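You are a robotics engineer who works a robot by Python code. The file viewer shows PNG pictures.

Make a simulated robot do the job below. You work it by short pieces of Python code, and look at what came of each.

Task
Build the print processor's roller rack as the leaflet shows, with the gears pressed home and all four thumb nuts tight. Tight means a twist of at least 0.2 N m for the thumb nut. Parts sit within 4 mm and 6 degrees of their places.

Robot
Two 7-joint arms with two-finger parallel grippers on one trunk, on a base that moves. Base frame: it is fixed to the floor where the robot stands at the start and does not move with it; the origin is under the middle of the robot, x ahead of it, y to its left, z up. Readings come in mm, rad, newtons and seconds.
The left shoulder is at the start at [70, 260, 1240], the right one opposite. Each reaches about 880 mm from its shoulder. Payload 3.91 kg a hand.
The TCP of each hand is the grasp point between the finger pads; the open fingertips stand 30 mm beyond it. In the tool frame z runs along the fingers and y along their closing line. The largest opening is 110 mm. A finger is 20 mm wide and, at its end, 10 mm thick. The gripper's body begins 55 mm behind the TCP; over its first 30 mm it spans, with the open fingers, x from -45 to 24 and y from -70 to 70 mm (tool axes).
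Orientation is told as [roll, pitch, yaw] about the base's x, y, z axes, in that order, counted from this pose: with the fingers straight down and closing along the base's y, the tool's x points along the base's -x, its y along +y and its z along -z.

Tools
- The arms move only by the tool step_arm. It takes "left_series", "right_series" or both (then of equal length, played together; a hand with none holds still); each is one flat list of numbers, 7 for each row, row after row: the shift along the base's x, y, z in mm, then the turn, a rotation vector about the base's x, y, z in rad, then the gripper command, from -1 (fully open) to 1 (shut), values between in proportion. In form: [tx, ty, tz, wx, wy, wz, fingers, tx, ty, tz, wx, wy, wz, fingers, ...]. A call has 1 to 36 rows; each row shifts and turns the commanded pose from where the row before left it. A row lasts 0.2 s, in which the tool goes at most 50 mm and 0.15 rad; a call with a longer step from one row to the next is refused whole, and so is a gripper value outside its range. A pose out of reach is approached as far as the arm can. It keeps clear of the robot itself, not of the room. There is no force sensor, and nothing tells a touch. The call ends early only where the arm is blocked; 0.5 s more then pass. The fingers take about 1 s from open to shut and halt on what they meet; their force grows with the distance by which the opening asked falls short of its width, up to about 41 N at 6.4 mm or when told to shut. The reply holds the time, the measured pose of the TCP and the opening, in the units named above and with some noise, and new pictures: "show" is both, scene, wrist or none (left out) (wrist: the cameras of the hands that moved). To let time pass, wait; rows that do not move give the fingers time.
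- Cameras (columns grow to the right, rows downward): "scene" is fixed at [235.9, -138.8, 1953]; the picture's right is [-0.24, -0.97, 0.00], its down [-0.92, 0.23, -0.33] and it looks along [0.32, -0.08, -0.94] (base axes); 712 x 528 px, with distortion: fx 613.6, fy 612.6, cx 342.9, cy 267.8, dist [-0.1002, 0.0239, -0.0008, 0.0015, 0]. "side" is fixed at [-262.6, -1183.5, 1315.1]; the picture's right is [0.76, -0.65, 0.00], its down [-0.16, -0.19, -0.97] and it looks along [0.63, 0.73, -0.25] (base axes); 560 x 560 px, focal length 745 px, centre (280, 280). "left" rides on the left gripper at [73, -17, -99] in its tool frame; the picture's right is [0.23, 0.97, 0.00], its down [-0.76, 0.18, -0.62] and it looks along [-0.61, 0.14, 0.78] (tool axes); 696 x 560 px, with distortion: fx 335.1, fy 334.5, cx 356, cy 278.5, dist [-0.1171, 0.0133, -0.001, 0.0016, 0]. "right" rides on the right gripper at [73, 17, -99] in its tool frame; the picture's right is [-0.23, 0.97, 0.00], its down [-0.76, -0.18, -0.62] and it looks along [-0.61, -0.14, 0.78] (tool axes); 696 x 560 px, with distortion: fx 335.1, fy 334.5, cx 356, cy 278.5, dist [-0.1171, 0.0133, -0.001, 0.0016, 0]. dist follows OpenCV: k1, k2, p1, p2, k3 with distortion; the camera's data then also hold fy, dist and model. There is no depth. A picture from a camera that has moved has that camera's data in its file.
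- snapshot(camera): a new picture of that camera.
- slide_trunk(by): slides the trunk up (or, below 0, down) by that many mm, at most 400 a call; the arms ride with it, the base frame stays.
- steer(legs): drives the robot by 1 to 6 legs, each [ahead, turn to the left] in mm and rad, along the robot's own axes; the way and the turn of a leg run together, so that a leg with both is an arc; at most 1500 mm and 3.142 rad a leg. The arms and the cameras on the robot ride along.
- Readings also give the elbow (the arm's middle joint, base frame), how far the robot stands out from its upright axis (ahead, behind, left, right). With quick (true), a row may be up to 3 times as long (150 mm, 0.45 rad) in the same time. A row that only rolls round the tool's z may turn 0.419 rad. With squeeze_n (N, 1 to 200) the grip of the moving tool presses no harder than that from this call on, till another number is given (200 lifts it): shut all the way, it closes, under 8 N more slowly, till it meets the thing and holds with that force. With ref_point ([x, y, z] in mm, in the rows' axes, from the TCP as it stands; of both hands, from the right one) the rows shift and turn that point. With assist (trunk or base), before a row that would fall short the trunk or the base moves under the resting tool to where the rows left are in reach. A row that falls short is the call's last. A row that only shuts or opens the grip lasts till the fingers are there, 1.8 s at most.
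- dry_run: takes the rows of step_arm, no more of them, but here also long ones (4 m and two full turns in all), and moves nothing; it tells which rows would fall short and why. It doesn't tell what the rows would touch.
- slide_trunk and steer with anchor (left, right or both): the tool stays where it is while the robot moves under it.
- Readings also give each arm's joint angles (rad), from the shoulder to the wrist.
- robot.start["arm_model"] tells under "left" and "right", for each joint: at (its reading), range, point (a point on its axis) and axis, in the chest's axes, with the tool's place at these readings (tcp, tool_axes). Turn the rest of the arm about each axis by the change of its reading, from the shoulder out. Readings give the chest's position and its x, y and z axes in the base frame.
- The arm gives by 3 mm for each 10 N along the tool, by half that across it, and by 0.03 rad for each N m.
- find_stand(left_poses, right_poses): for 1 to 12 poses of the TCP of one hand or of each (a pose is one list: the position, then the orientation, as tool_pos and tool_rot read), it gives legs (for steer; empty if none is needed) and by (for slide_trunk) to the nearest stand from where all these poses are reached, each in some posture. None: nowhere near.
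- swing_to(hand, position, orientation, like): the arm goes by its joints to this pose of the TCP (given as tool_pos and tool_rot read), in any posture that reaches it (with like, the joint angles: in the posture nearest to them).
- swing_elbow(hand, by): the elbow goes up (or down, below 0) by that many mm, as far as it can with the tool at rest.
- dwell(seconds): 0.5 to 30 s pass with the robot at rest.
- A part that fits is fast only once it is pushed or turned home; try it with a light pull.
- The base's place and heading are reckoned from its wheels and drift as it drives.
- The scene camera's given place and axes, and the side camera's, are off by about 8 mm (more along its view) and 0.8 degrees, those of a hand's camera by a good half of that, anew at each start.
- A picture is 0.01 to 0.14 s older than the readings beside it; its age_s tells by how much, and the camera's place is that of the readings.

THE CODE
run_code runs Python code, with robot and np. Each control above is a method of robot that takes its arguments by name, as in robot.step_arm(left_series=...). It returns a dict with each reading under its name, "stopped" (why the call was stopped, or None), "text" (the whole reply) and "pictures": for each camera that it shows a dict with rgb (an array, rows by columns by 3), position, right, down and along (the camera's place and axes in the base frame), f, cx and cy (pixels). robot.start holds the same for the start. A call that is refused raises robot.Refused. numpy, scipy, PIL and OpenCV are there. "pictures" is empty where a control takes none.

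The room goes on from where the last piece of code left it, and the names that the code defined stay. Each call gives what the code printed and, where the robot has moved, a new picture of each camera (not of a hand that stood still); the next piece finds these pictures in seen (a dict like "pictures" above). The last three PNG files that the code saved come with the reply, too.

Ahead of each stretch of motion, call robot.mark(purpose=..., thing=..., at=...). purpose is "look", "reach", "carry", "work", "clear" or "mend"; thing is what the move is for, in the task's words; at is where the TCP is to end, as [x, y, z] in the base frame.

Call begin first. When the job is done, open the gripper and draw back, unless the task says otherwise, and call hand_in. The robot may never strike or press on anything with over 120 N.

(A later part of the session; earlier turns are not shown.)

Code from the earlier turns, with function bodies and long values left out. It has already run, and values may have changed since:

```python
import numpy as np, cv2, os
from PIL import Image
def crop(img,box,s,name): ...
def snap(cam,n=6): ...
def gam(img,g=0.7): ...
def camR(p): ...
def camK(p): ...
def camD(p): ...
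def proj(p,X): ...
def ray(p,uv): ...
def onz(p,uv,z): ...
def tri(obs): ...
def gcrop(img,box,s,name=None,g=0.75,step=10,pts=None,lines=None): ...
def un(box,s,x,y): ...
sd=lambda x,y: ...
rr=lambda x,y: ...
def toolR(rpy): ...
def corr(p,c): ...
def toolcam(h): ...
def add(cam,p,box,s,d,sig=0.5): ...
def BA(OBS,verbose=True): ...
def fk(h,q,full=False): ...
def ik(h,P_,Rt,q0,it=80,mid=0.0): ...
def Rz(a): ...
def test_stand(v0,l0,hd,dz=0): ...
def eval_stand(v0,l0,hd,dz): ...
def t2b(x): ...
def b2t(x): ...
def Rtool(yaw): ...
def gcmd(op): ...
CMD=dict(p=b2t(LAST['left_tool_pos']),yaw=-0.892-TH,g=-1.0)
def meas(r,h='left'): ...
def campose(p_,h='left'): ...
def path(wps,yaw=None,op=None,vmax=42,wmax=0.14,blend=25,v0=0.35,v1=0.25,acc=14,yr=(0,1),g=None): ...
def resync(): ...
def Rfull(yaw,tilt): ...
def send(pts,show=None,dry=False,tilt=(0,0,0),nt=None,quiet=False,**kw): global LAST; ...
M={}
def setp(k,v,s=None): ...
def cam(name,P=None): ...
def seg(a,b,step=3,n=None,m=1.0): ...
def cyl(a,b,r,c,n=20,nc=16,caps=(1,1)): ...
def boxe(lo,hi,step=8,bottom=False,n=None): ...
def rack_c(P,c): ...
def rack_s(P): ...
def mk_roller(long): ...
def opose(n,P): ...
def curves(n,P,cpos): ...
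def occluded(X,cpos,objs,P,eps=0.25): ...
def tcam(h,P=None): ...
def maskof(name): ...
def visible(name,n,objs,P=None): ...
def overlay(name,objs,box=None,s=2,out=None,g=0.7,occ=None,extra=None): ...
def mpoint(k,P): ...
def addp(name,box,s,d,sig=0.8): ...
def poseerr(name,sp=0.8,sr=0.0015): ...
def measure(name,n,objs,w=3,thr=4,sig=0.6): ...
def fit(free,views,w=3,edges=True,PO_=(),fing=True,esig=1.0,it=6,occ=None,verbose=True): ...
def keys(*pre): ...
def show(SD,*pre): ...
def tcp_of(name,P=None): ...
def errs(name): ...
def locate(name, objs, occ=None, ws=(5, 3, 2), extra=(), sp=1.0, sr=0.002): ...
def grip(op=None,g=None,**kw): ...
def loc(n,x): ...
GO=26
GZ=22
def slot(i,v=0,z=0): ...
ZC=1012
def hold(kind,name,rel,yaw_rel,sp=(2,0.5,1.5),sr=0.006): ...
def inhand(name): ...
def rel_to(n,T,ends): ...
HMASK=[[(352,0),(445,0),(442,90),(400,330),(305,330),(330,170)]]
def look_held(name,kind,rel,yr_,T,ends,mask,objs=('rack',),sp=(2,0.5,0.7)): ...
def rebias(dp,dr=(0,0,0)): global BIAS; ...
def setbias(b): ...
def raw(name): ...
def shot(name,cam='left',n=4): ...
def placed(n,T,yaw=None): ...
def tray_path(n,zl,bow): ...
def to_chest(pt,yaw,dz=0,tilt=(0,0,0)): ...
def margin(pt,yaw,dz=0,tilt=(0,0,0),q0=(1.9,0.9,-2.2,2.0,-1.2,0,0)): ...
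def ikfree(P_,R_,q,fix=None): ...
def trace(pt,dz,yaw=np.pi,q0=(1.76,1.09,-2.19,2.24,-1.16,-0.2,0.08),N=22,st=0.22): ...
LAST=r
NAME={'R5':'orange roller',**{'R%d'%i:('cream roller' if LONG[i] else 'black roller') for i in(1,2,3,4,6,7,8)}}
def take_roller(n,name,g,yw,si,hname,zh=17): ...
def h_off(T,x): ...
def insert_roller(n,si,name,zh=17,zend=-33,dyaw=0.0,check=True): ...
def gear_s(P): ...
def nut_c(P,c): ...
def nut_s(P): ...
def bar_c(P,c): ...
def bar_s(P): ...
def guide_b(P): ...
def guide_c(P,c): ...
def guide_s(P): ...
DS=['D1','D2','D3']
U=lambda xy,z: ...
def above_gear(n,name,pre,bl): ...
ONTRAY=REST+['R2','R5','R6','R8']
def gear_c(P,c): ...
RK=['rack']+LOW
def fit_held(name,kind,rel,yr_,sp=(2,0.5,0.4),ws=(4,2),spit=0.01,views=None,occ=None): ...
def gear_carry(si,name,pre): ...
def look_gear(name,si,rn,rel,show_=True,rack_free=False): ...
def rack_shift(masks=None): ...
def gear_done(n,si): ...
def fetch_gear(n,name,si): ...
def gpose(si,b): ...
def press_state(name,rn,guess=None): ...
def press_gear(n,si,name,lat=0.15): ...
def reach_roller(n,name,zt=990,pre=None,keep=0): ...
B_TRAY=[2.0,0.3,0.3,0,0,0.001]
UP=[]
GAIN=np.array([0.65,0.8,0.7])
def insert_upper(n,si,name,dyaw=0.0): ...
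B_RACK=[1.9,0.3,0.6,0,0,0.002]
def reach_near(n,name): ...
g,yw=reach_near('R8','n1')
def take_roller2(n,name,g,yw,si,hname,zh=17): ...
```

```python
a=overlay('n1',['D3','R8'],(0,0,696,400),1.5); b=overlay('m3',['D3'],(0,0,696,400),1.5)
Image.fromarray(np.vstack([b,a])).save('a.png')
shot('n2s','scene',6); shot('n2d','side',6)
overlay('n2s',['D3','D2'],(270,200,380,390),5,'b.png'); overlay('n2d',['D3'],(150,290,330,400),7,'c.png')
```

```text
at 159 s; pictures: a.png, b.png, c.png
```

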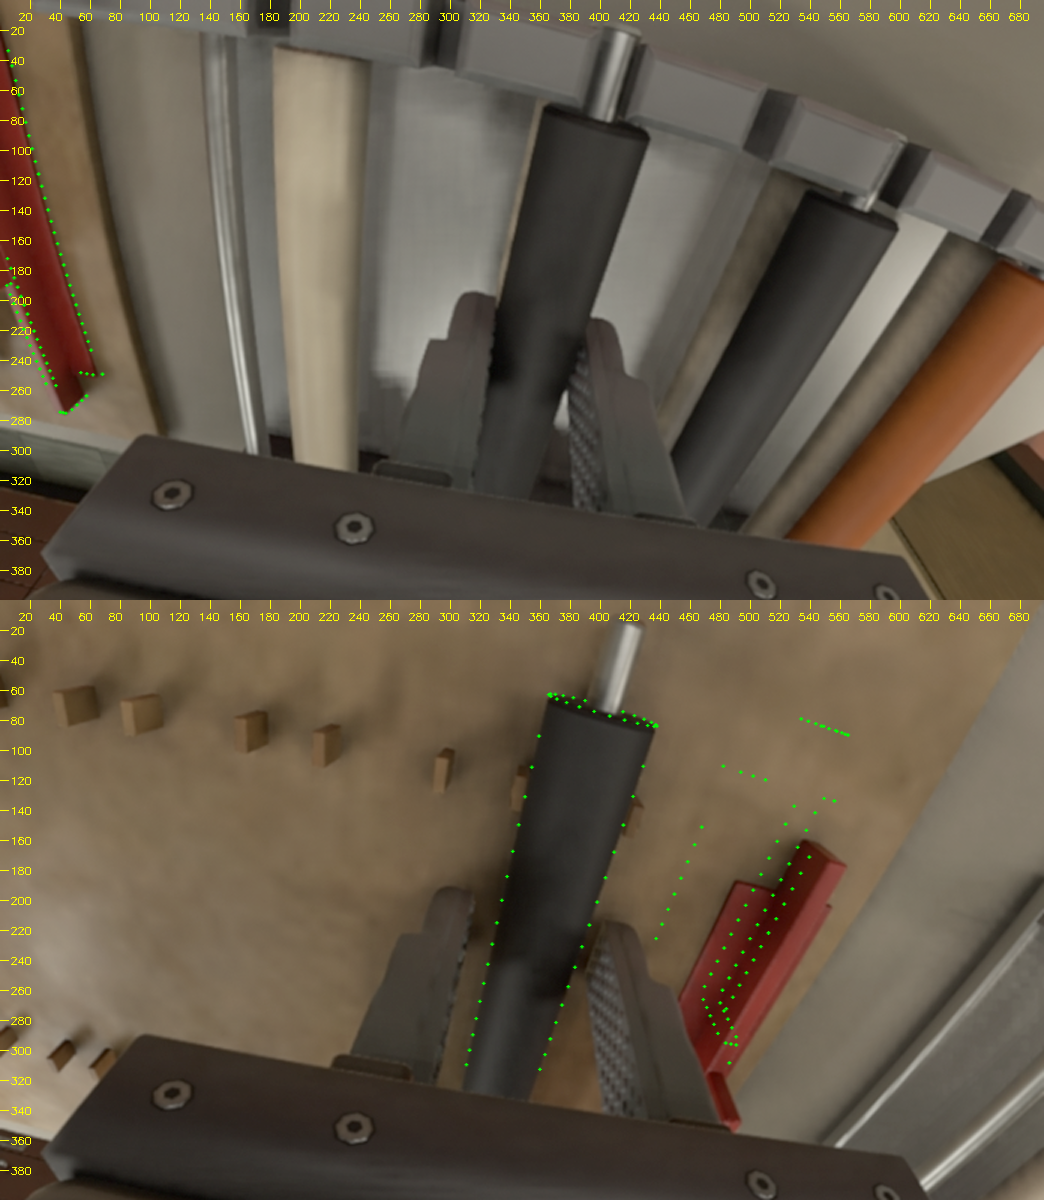

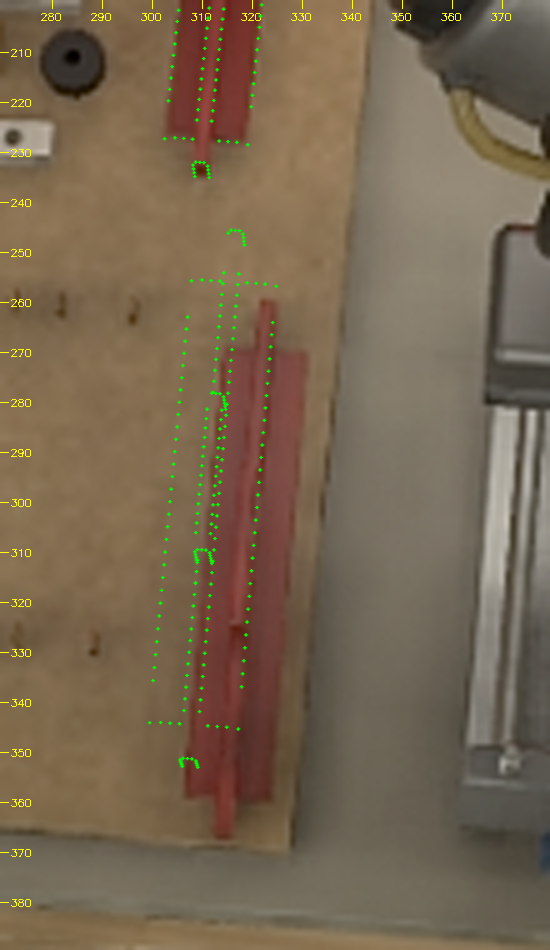

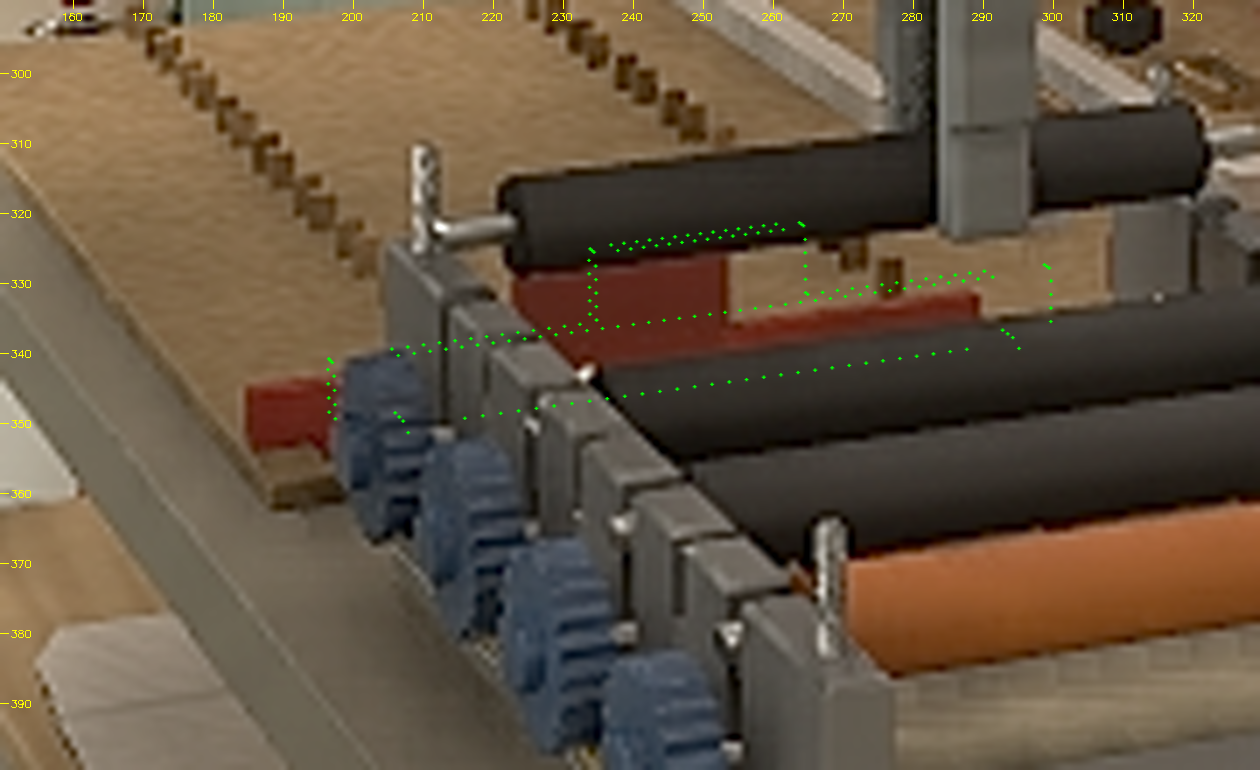

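```python
M['H.v']-=0.3
insert_upper('R8',0,'n3',dyaw=0.002)
shot('n3s','scene',8); shot('n3d','side',8)
A=onz(cam('n3s'),[(314.3,366),(323,260)],872); print(A)
setp('D3.v',A[:,0].mean(),5); setp('D3.l',A[:,1].mean(),5); setp('D3.yaw',np.arctan2(*(A[1]-A[0])[[1,0]]),0.05)
locate('n2',['rack'],occ=RK)
for w in(4,3,2): SD=fit(['D3.v','D3.l','D3.yaw'],{'n3s':['D3'],'n2':['D3'],'n1':['D3']},w=w,fing=False,it=3,occ=['D3','rack'])
show(SD,'D3')
overlay('n3s',ONTRAY,(120,120,350,380),4,'a.png'); overlay('n2',['D3'],(60,0,260,310),4,'b.png')
```

```text
t160.4 n5 cmd [594.6 -98.5 949. ] yaw 3.159 err [-0.8 -0.4 -1.3] [ 0.0011 -0.003  -0.0008] open 23.0 q [ 1.61  0.39 -2.01  1.82 -1.15 -0.07  0.4 ]
  cam-derived err [-0.8  0.6  1.3] [ 0.0006 -0.0023 -0.0008]
n3:62/0.46
  located: actual-cmd [-0.81  0.4   0.63] [ 0.0004 -0.0026 -0.0013]  vs prior [ 0.0023  0.2812  0.6024 -0.0005  0.     -0.0005] sd [0.09 0.21 0.34]
n3:30/0.29
  in hand [array([-25.447,   0.359,  22.109]), array([-0.   , -0.004,  0.002])]
   end (95, 0, 0) off [94.81 -0.26 -8.64]
   end (-95, 0, 0) off [-95.19   0.45  -8.45]
t161.0 n1 cmd [594.6 -98.5 949. ] yaw 3.159 err [-0.7 -0.8 -0.3] [ 0.0011 -0.003  -0.0008] open 36.0 q [ 1.61  0.39 -2.01  1.82 -1.15 -0.07  0.4 ]
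[[451.62322552  31.95499667 872.        ]
 [652.57030381  40.55480448 872.        ]]
n2:101/0.49
  located: actual-cmd [-0.33  0.87 -0.71] [ 0.0006 -0.0032  0.0063]  vs prior [ 0.8656  0.6216  0.8091 -0.0004 -0.0003 -0.0008] sd [0.12 0.18 0.31]
n3s:208/0.39 n2:148/0.67 n1:54/0.94
n3s:205/0.39 n2:147/0.59 n1:53/1.08
n3s:204/0.38 n2:142/0.45 n1:42/1.24
D3 v=552.1(0.1) l=37.0(0.1) z=854.9(0.0) yaw=0.0363(0.0015)
at 161 s; pictures: scene, left, side, a.png, b.png
```

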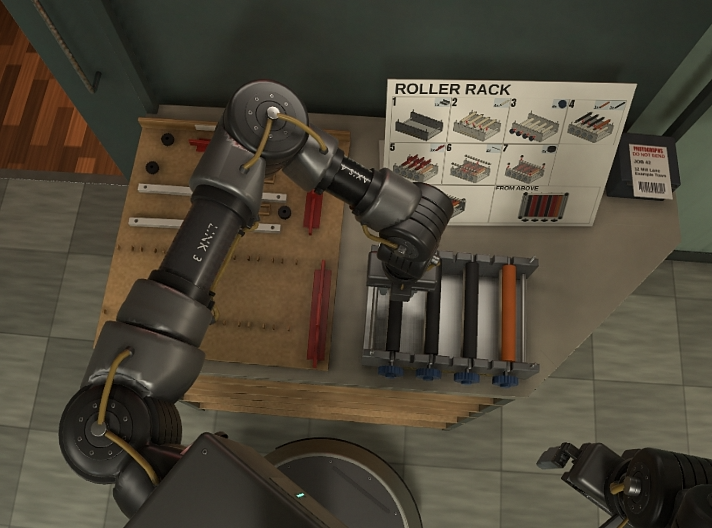

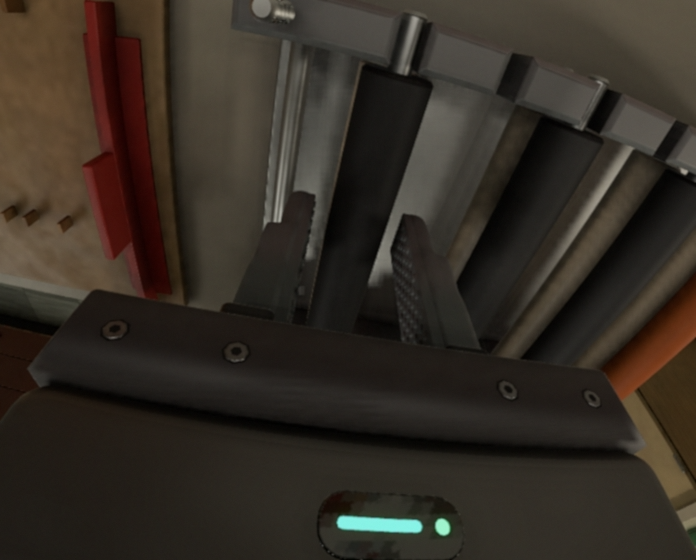

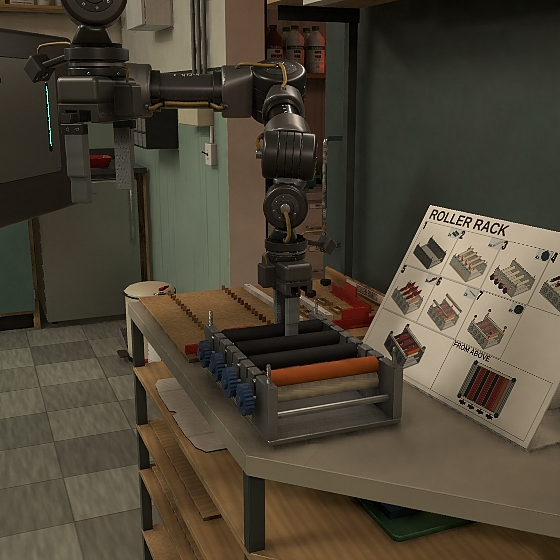

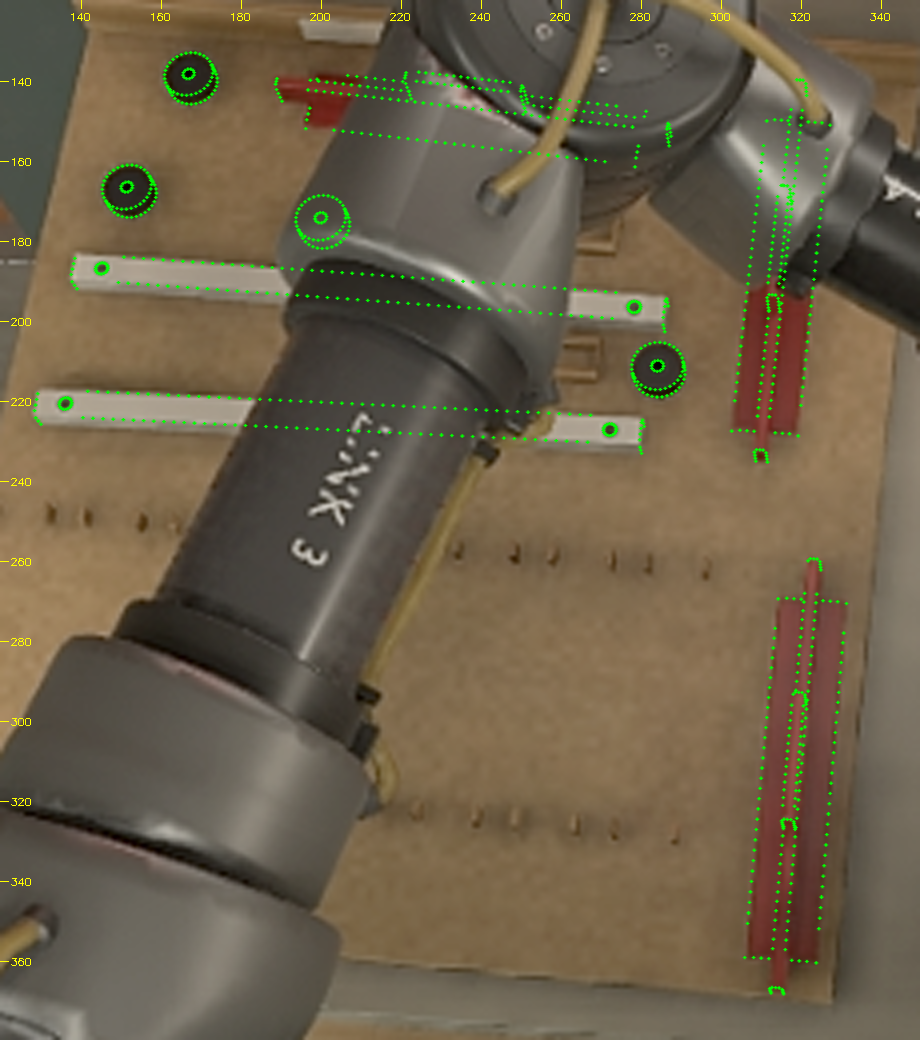

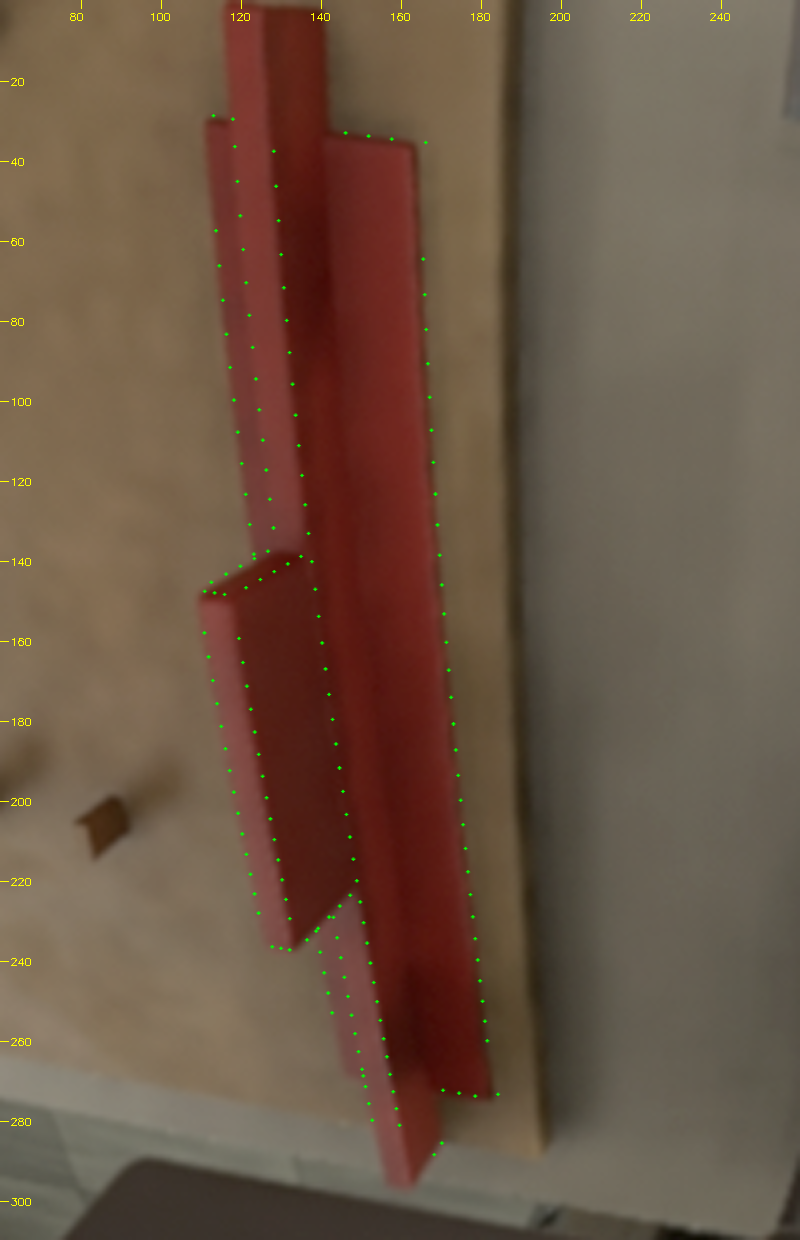

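```python
for n in DS: setp(n+'.z',856.8,0.3)
for k,v in dict(wh=16.4,th=37.3,fh=2,fw=15.6,wt=2.9,tt=2.8).items(): setp('gd.'+k,v,1)
locate('n3',['rack'],occ=RK)
for w in(3,2): SD=fit(['D3.v','D3.l','D3.yaw']+keys('gd'),{'n3s':['D3'],'n2':['D3'],'n3':['D3'],'f1':['D2'],'f2':['D2'],'h1':['D2'],'sc0':['D1','D2']},w=w,fing=False,it=3,occ=DS+['rack'])
show(SD,'D3','gd')
DO=20; DZ=48
def reach_guide(n,name,w,bl,yw,keep=2,yr=(0.1,0.8)):
    g=loc(n,(DO,0,DZ)); robot.mark(purpose='reach',thing='red guide',at=list(t2b(g)))
    pts=path(w+[g+[0,0,60],g+[0,0,8]],yaw=yw,op=20,blend=bl+[30],yr=yr)
    pts=[p_[:4]+((CMD['g'],) if i<keep else (p_[4],)) for i,p_ in enumerate(pts)]
    send(pts); shot(name); return g
setbias(B_TRAY); c=CMD['p'].copy(); yw=np.pi+M['D3.yaw']
g=reach_guide('D3','o1',[[c[0],c[1],995]],[25],yw)
locate('o1',['D3'],occ=['D3'],ws=(8,4,2)); print(raw('o1'))
overlay('o1',['D3','rack'],(200,0,696,400),3,'a.png')
```

```text
n3:80/0.39
  located: actual-cmd [-0.81  0.47  0.7 ] [ 0.0003 -0.0026 -0.0014]  vs prior [-0.0003  0.3545  0.6672 -0.0005  0.     -0.0005] sd [0.08 0.14 0.27]
n3s:206/0.39 n2:148/0.38 n3:152/0.55 f1:135/0.49 f2:95/0.59 h1:132/0.86 sc0:397/0.26
n3s:205/0.40 n2:146/0.18 n3:150/0.36 f1:135/0.30 f2:95/0.35 h1:123/0.77 sc0:397/0.28
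D3 v=551.7(0.1) l=37.2(0.1) z=856.8(0.0) yaw=0.0391(0.0011)
gd wl=101.2(0.2) wt=2.8(0.1) wh=16.5(0.1) fl=86.5(0.2) fw=16.4(0.1) fh=1.8(0.1) tl=29.4(0.1) tt=2.4(0.1) th=37.6(0.1)
t162.9 n7 cmd [571.7  38.  912.8] yaw 3.181 err [-1.4  0.4 -0.5] [ 0.0052 -0.0058  0.0049] open 20.0 q [ 1.51  0.71 -2.07  2.12 -1.13 -0.32  0.38]
  cam-derived err [-0.8  2.4  1.2] [ 0.0048 -0.0041  0.0074]
o1:107/0.62
  located: actual-cmd [-0.84  1.24  1.03] [ 0.0052 -0.0047  0.0079]  vs prior [ 0.2579 -0.1169  0.6787  0.0002  0.0003  0.0018] sd [0.15 0.13 0.66]
[ 1.1571  1.5437  1.3336  0.0052 -0.0047  0.0089]
at 163 s; pictures: scene, left, side, a.png
```

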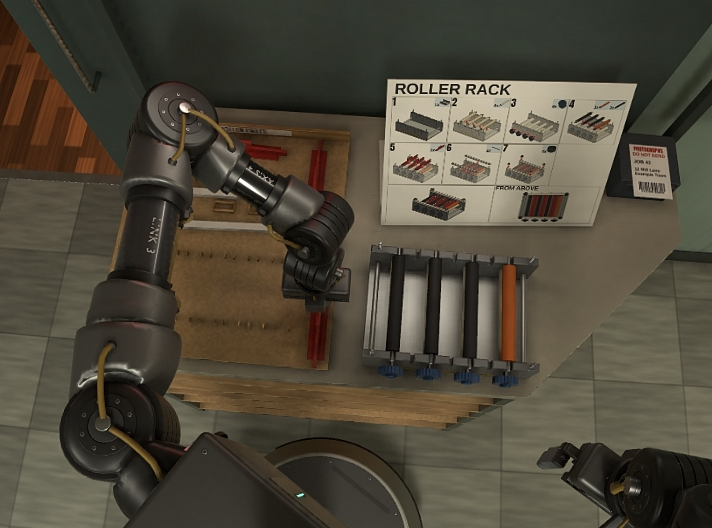

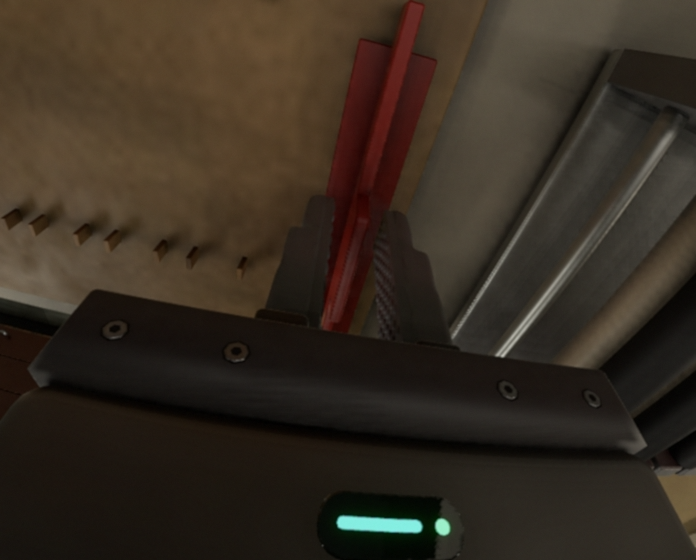

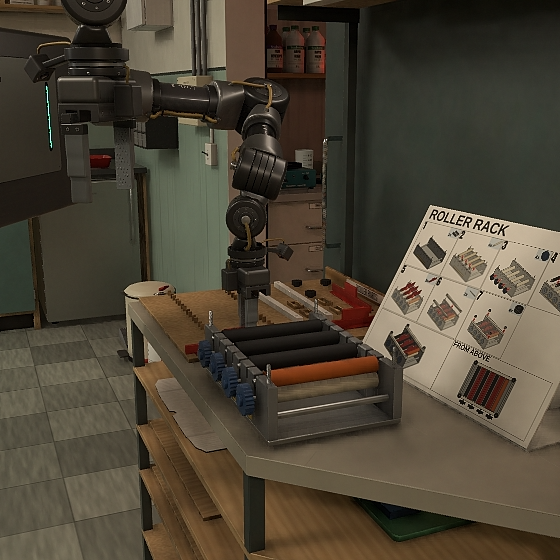

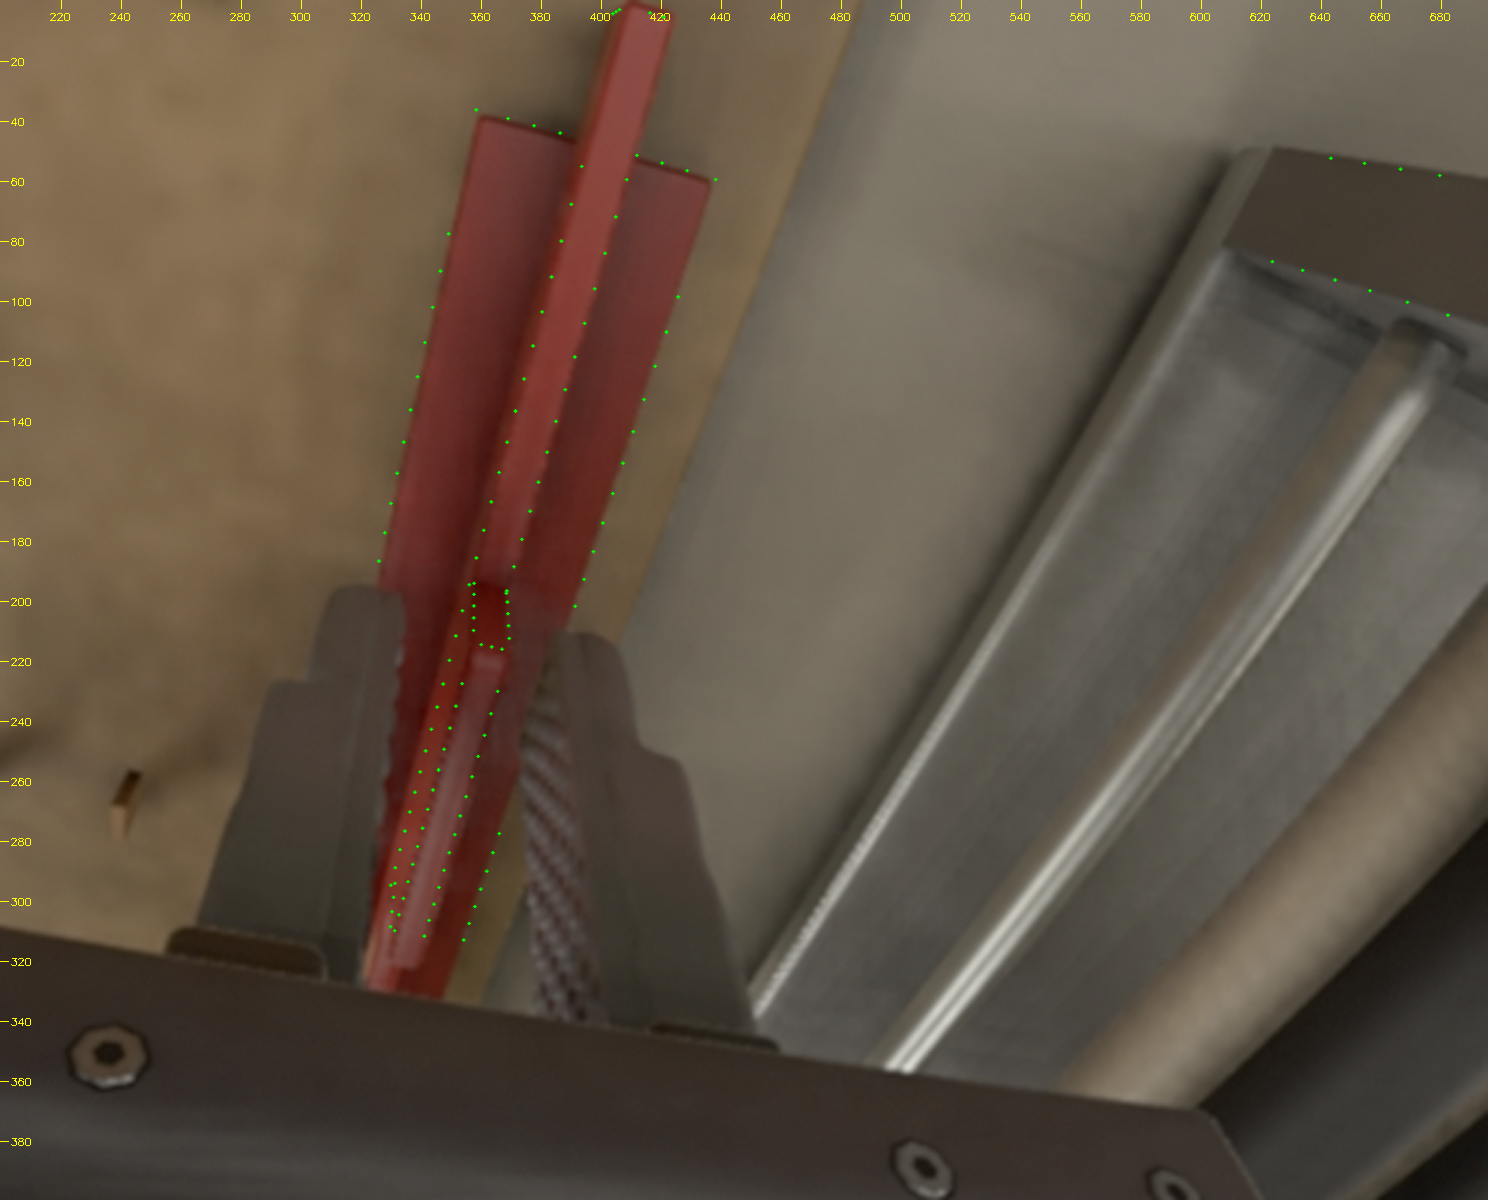

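```python
M['gd.wt']=2.55; M['gd.fw']=16.1; M['gd.fl']=86.3
DMASK=[[(352,30),(395,30),(400,0),(432,0),(428,45),(446,55),(400,210),(360,335),(315,330),(322,190)]]
DHZ=8
def take_guide(n,name,g,yw,si,hname,w,bl,yr=(0.1,0.8),vmax=42):
    e=errs(name); assert np.abs(e[0]).max()<4
    rebias(e[0]*GAIN); send([(*(g+[0,0,2]),yw,CMD['g']),(*g,yw,CMD['g']),(*g,yw,1.0),(*g,yw,1.0)]); assert 2<LAST['left_opening']<6.5
    shot(hname+'g')
    h=slot(si,DO,DHZ+DZ); robot.mark(purpose='carry',thing='red guide',at=list(t2b(slot(si,DO,-17+DZ)))); setbias(B_RACK); c=CMD['p']
    send(path([[c[0],c[1],w[0][2]]]+w[1:]+[[h[0],h[1],1026],h],yaw=np.pi+M['rack.yaw'],blend=bl+[20],yr=yr,vmax=vmax)); shot(hname)
    look_guide(hname,si)
def look_guide(name,si,z=DHZ):
    look_held(name,'D3',(-DO,0,-DZ),np.pi,slot(si),[(95,0,0),(-95,0,0)],DMASK,sp=(2,0.5,1.0)); print('  raw',raw(name))
    overlay(name,['rack','H'],(250,0,560,220),4.5,'a.png')
take_guide('D3','o1',g,yw,5,'o2',[[0,0,1026]],[60])
shot('o2s','scene',8); overlay('o2s',['rack','H'],(455,290,535,385),10,'b.png')
```

```text
t164.4 n4 cmd [571.7  38.  904.8] yaw 3.181 err [-1.3 -0.  -0.3] [ 0.0052 -0.0058  0.0049] open 5.4 q [ 1.48  0.7  -2.09  2.09 -1.1  -0.34  0.36]
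  cam-derived err [-0.7  1.3 -0. ] [ 0.0031 -0.0036  0.0066]
t167.3 n12 cmd [ 591.5 -263.3  992. ] yaw 3.159 err [-2.1 -0.1 -1.6] [ 0.0011 -0.004   0.0012] open 5.2 q [ 1.63 -0.02 -1.97  1.24 -1.21  0.18  0.28]
  cam-derived err [-1.8  3.1 -0.5] [ 0.0009 -0.0035  0.002 ]
o2:100/0.29
  located: actual-cmd [-1.67  1.37 -0.64] [ 0.0013 -0.004   0.0016]  vs prior [ 0.2386 -0.1408  0.427   0.0003 -0.0002  0.    ] sd [0.13 0.19 0.37]
o2:57/0.43
  in hand [array([-19.827,   0.483,  47.534]), array([-0.001, -0.004,  0.   ])]
   end (95, 0, 0) off [93.72  1.08  7.76]
   end (-95, 0, 0) off [-96.28   0.81   7.75]
  raw [ 0.2293  1.6682 -0.0355  0.0013 -0.004   0.0036]
at 167 s; pictures: scene, left, side, a.png, b.png
```

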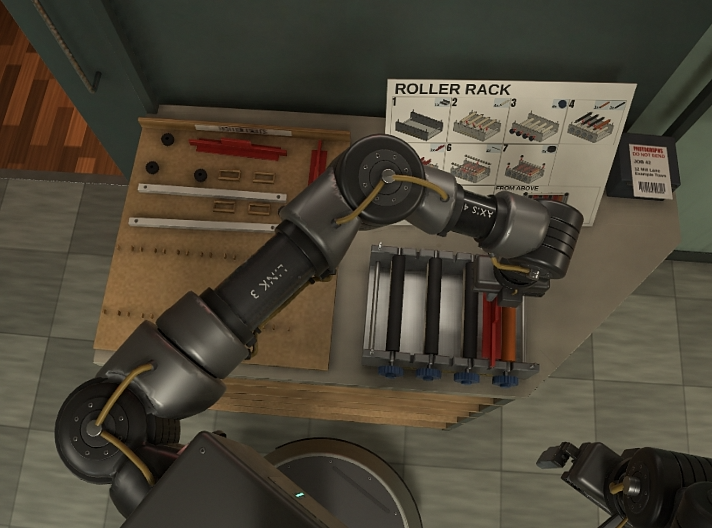

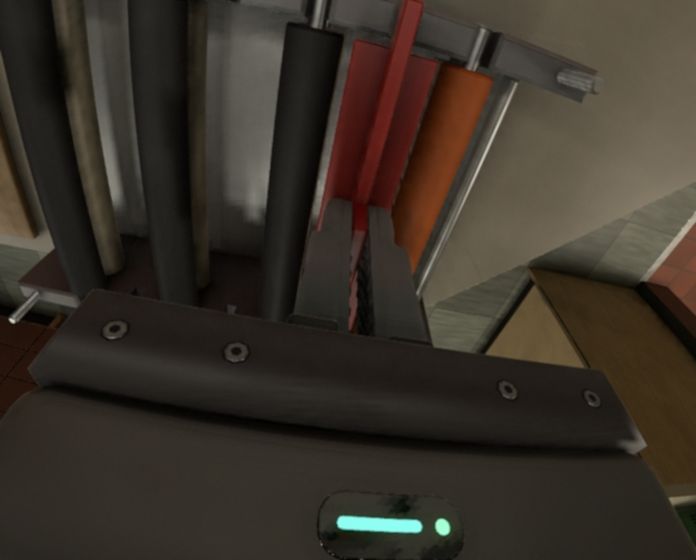

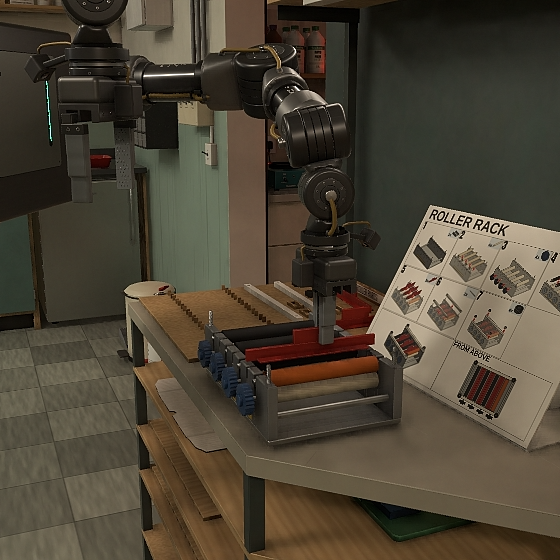

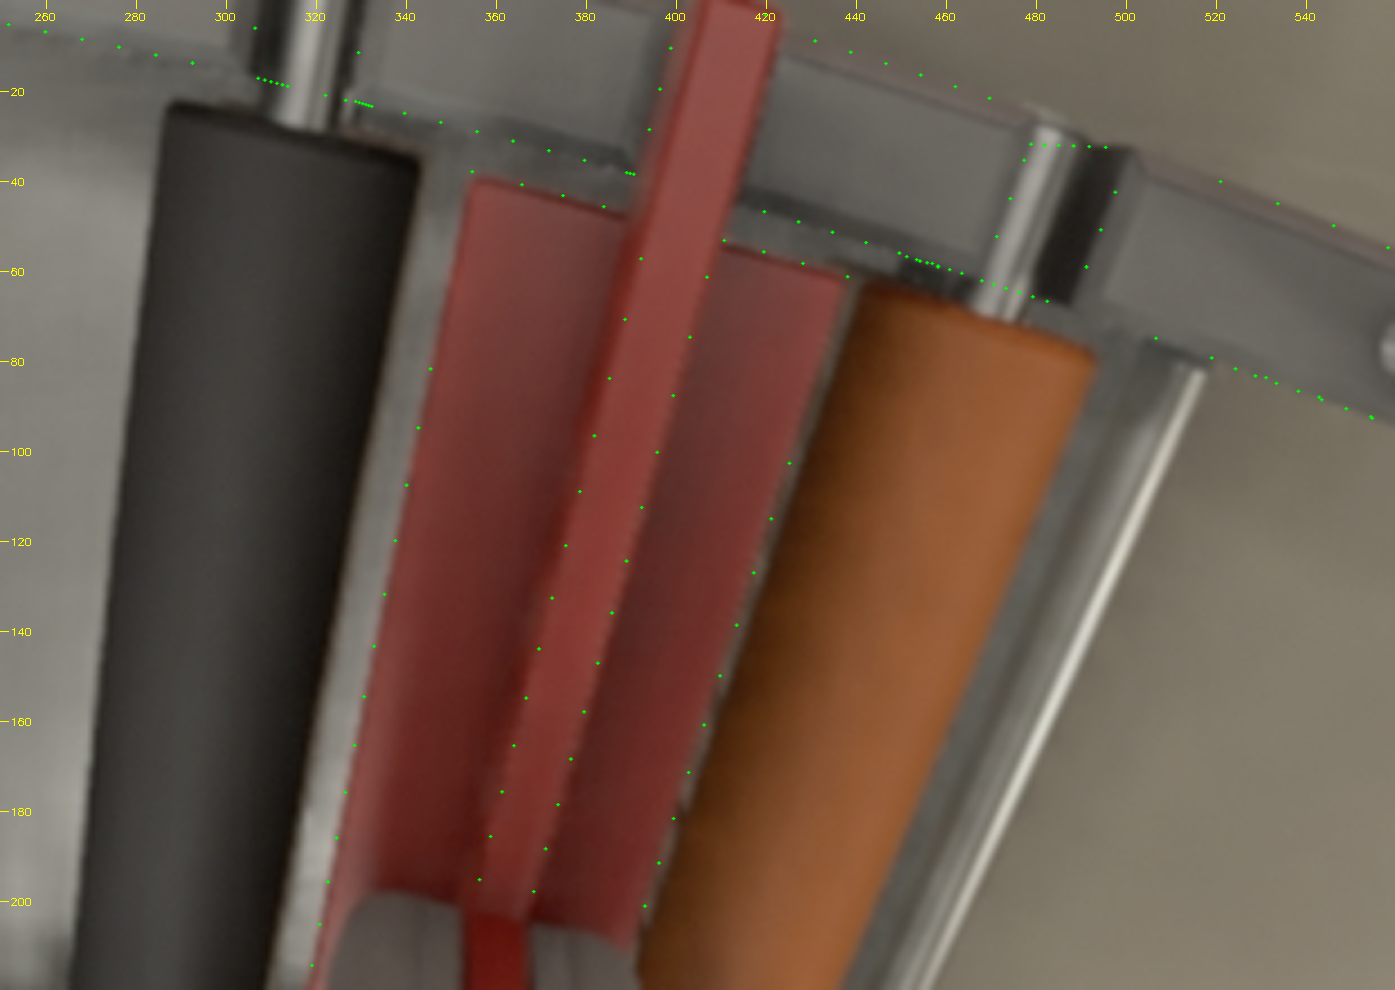

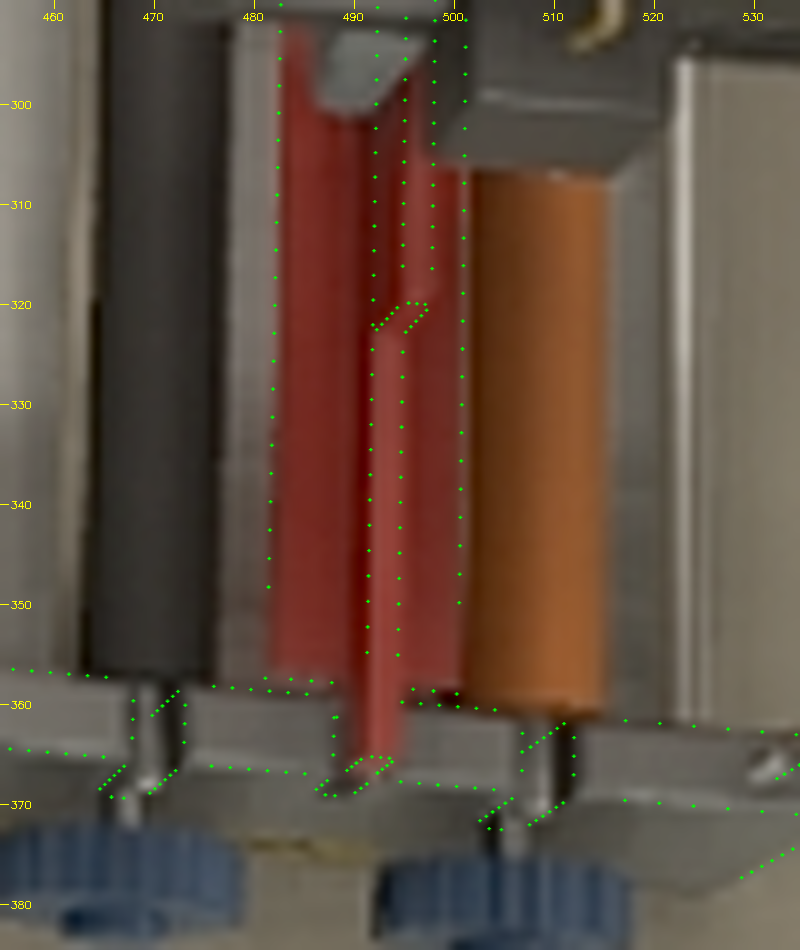

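```python
def insert_guide(n,si,name,dyaw=0.0):
    ywr=np.pi+M['rack.yaw']; o=h_off(slot(si,0,DHZ),(DO,0,0)); assert np.abs(o).max()<4,o
    rebias(o*[0.7,0.85,0.7],(0,0,dyaw)); f=lambda z:(*slot(si,DO,z+DZ),ywr,1)
    send([f(5),f(2),f(-1),f(-4)])
    shot(name); look_guide(name,si)
    o=h_off(slot(si,0,-4),(0,0,0)); e=errs(name); assert abs(o[2])<1.8 and abs(M['H.pit'])<0.012 and abs(e[1][1]+0.003)<0.007,(o,e)
    rebias(o*[0.4,0.4,0.7])
    send([f(-9),f(-14),f(-17)])
    shot(name+'b'); look_guide(name+'b',si)
    o=h_off(slot(si,0,-17),(0,0,0)); assert abs(o[2])<2,o
    robot.mark(purpose='clear',thing='red guide',at=list(t2b(CMD['p']+[0,0,45])))
    grip(20); placed(n,slot(si,0,-17)); ONTRAY.remove(n); UP.append(n)
insert_guide('D3',5,'o3')
```

```text
t168.5 n4 cmd [ 591.5 -263.3  980. ] yaw 3.159 err [-0.2  0.4  0.1] [ 0.0041 -0.0039  0.0032] open 5.2 q [ 1.61 -0.03 -1.99  1.21 -1.2   0.18  0.27]
  cam-derived err [1.  1.2 0.7] [ 0.0021 -0.0022  0.002 ]
o3:89/0.42
  located: actual-cmd [0.58 0.35 0.31] [ 0.0029 -0.0036  0.002 ]  vs prior [ 0.173  -0.4629 -0.1181 -0.0002 -0.0005 -0.0006] sd [0.11 0.17 0.37]
o3:61/0.33
  in hand [array([-20.359,   0.492,  47.68 ]), array([-0.003, -0.004, -0.   ])]
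   end (95, 0, 0) off [95.41  0.16 -3.45]
   end (-95, 0, 0) off [-94.59  -0.26  -3.45]
  raw [ 1.5754  1.4592  0.7316  0.0029 -0.0036  0.004 ]
t169.3 n3 cmd [ 591.5 -263.3  967. ] yaw 3.159 err [ 1.1 -0.1 -0.9] [ 0.0031 -0.0039  0.0012] open 5.2 q [ 1.6  -0.03 -1.99  1.2  -1.19  0.18  0.26]
  cam-derived err [0.2 0.4 0.6] [ 0.0032 -0.002  -0.0001]
o3b:77/0.44
  located: actual-cmd [ 0.99  0.61 -0.17] [ 0.0029 -0.0034  0.    ]  vs prior [ 0.3298  0.4584 -0.0406 -0.0003 -0.0005 -0.0005] sd [0.09 0.16 0.32]
o3b:58/0.22
  in hand [array([-20.013,   0.461,  48.003]), array([-0.003, -0.004,  0.001])]
   end (95, 0, 0) off [ 96.16   0.18 -17.26]
   end (-95, 0, 0) off [-93.84   0.34 -17.22]
  raw [ 2.1477  1.6917  0.6425  0.0029 -0.0034  0.002 ]
t170.1 n1 cmd [ 591.5 -263.3  967. ] yaw 3.159 err [ 1.3 -0.2 -1.1] [ 0.003  -0.0019  0.0012] open 20.2 q [ 1.6  -0.03 -1.99  1.2  -1.19  0.18  0.26]
at 170 s; pictures: scene, left, side, a.png
```

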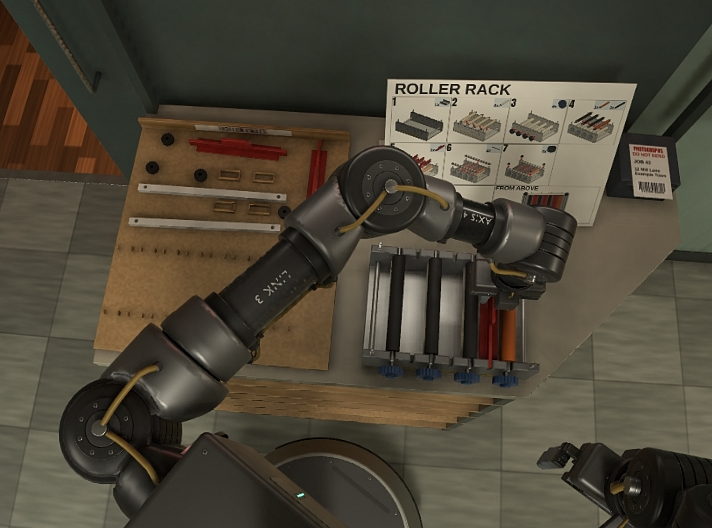

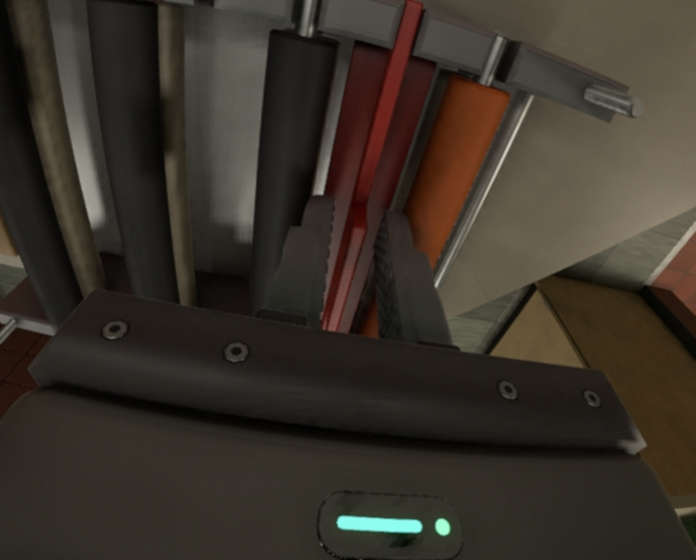

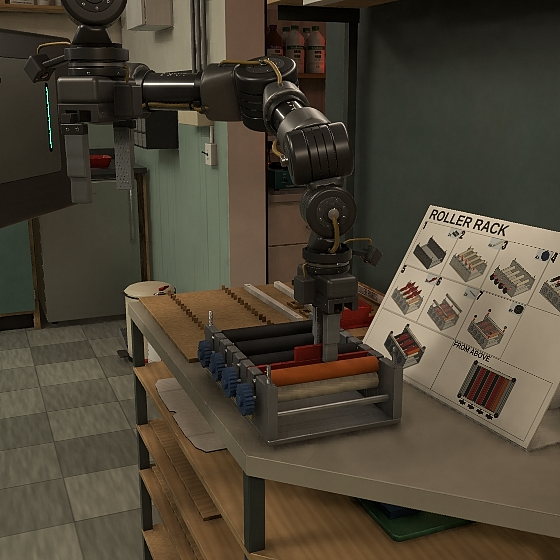

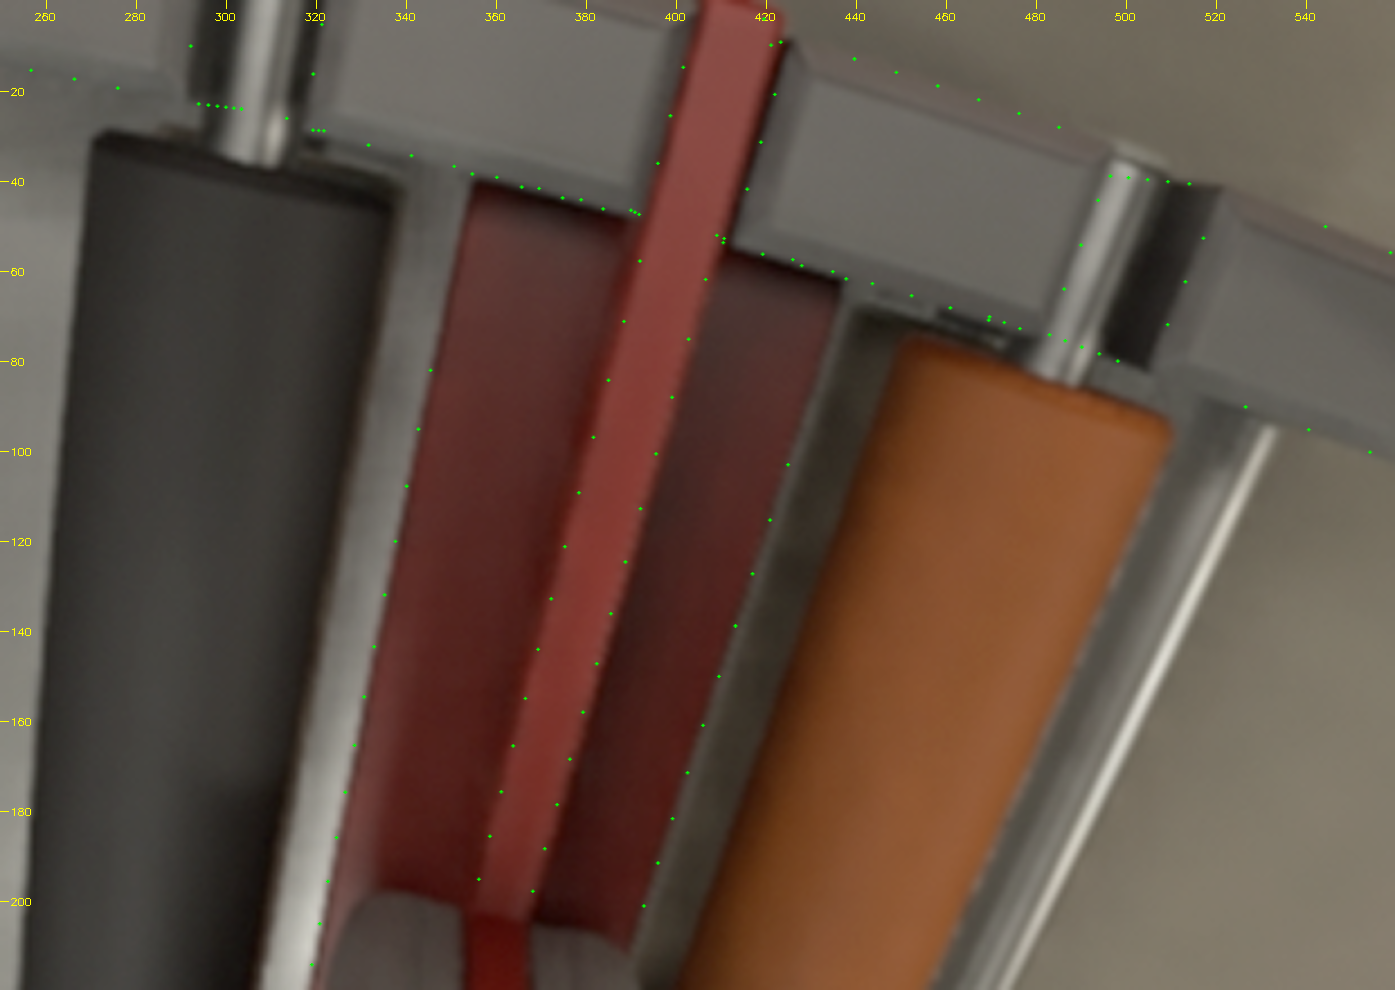

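```python
lf=[tri([(cam('sc0'),np.array(a)),(cam('sd0'),np.array(b))])[0] for a,b in [((387.5,79),(430,204.7)),((381,225),(362,342))]]; print('leaflet left edge',np.round(lf))
def reach_guide(n,name,w,bl,yw,keep=2,yr=(0.1,0.8),zs=30):
    g=loc(n,(DO,0,DZ)); robot.mark(purpose='reach',thing='red guide',at=list(t2b(g)))
    pts=path(w+[g+[0,0,zs+40],g+[0,0,zs]],yaw=yw,op=20,blend=bl+[30],yr=yr)
    send(pts); shot(name); return g
def check_part(name,n,refs):
    locate(name,refs,occ=ONTRAY,ws=(8,4,2)); print('  raw',raw(name))
    old=[M[n+'.'+k] for k in('v','l','yaw')]; fr=[n+'.v',n+'.l']+([n+'.yaw'] if n[0]!='N' else [])
    for w in(5,3,2): fit(fr,{name:[n]},w=w,fing=False,it=3,occ=ONTRAY,verbose=w==2)
    print('  part moved by',np.round(np.array([M[n+'.'+k] for k in('v','l','yaw')])-old,4))
    overlay(name,ONTRAY,(0,0,696,400),2,'b.png')
B_TRAY=[1.4,0.8,0.6,0,0,0.003]; B_RACK=[1.5,1.0,0.4,0,0,0.002]
setbias(B_TRAY); c=CMD['p'].copy(); yw=np.pi+M['D2.yaw']
g=reach_guide('D2','p1',[[c[0],c[1],1012],[620,10,1012]],[25,90],yw)
check_part('p1','D2',['D2','B1','B2','N4','D1'])
```

```text
leaflet left edge [[ 894.  -45. 1113.]
 [ 745.  -64.  871.]]
t174.1 n15 cmd [827.6  76.6 934.8] yaw 3.171 err [ 0.1 -0.2 -0.8] [-0.0019 -0.0051 -0.0023] open 20.2 q [ 1.6   0.68 -2.17  1.15 -1.03  0.24 -0.46]
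  cam-derived err [1.7 0.1 1.3] [-0.0021 -0.005  -0.0015]
p1:340/0.35
  located: actual-cmd [ 0.53  0.72 -0.07] [-0.0041 -0.0056  0.0007]  vs prior [-0.402   0.8011 -0.3079 -0.0022 -0.0006  0.0026] sd [0.13 0.11 0.2 ]
  raw [ 1.9265  1.5151  0.5338 -0.0041 -0.0056  0.0037]
p1:126/0.35
  part moved by [-0.3465  0.048  -0.0022]
at 174 s; pictures: scene, left, side, b.png
```

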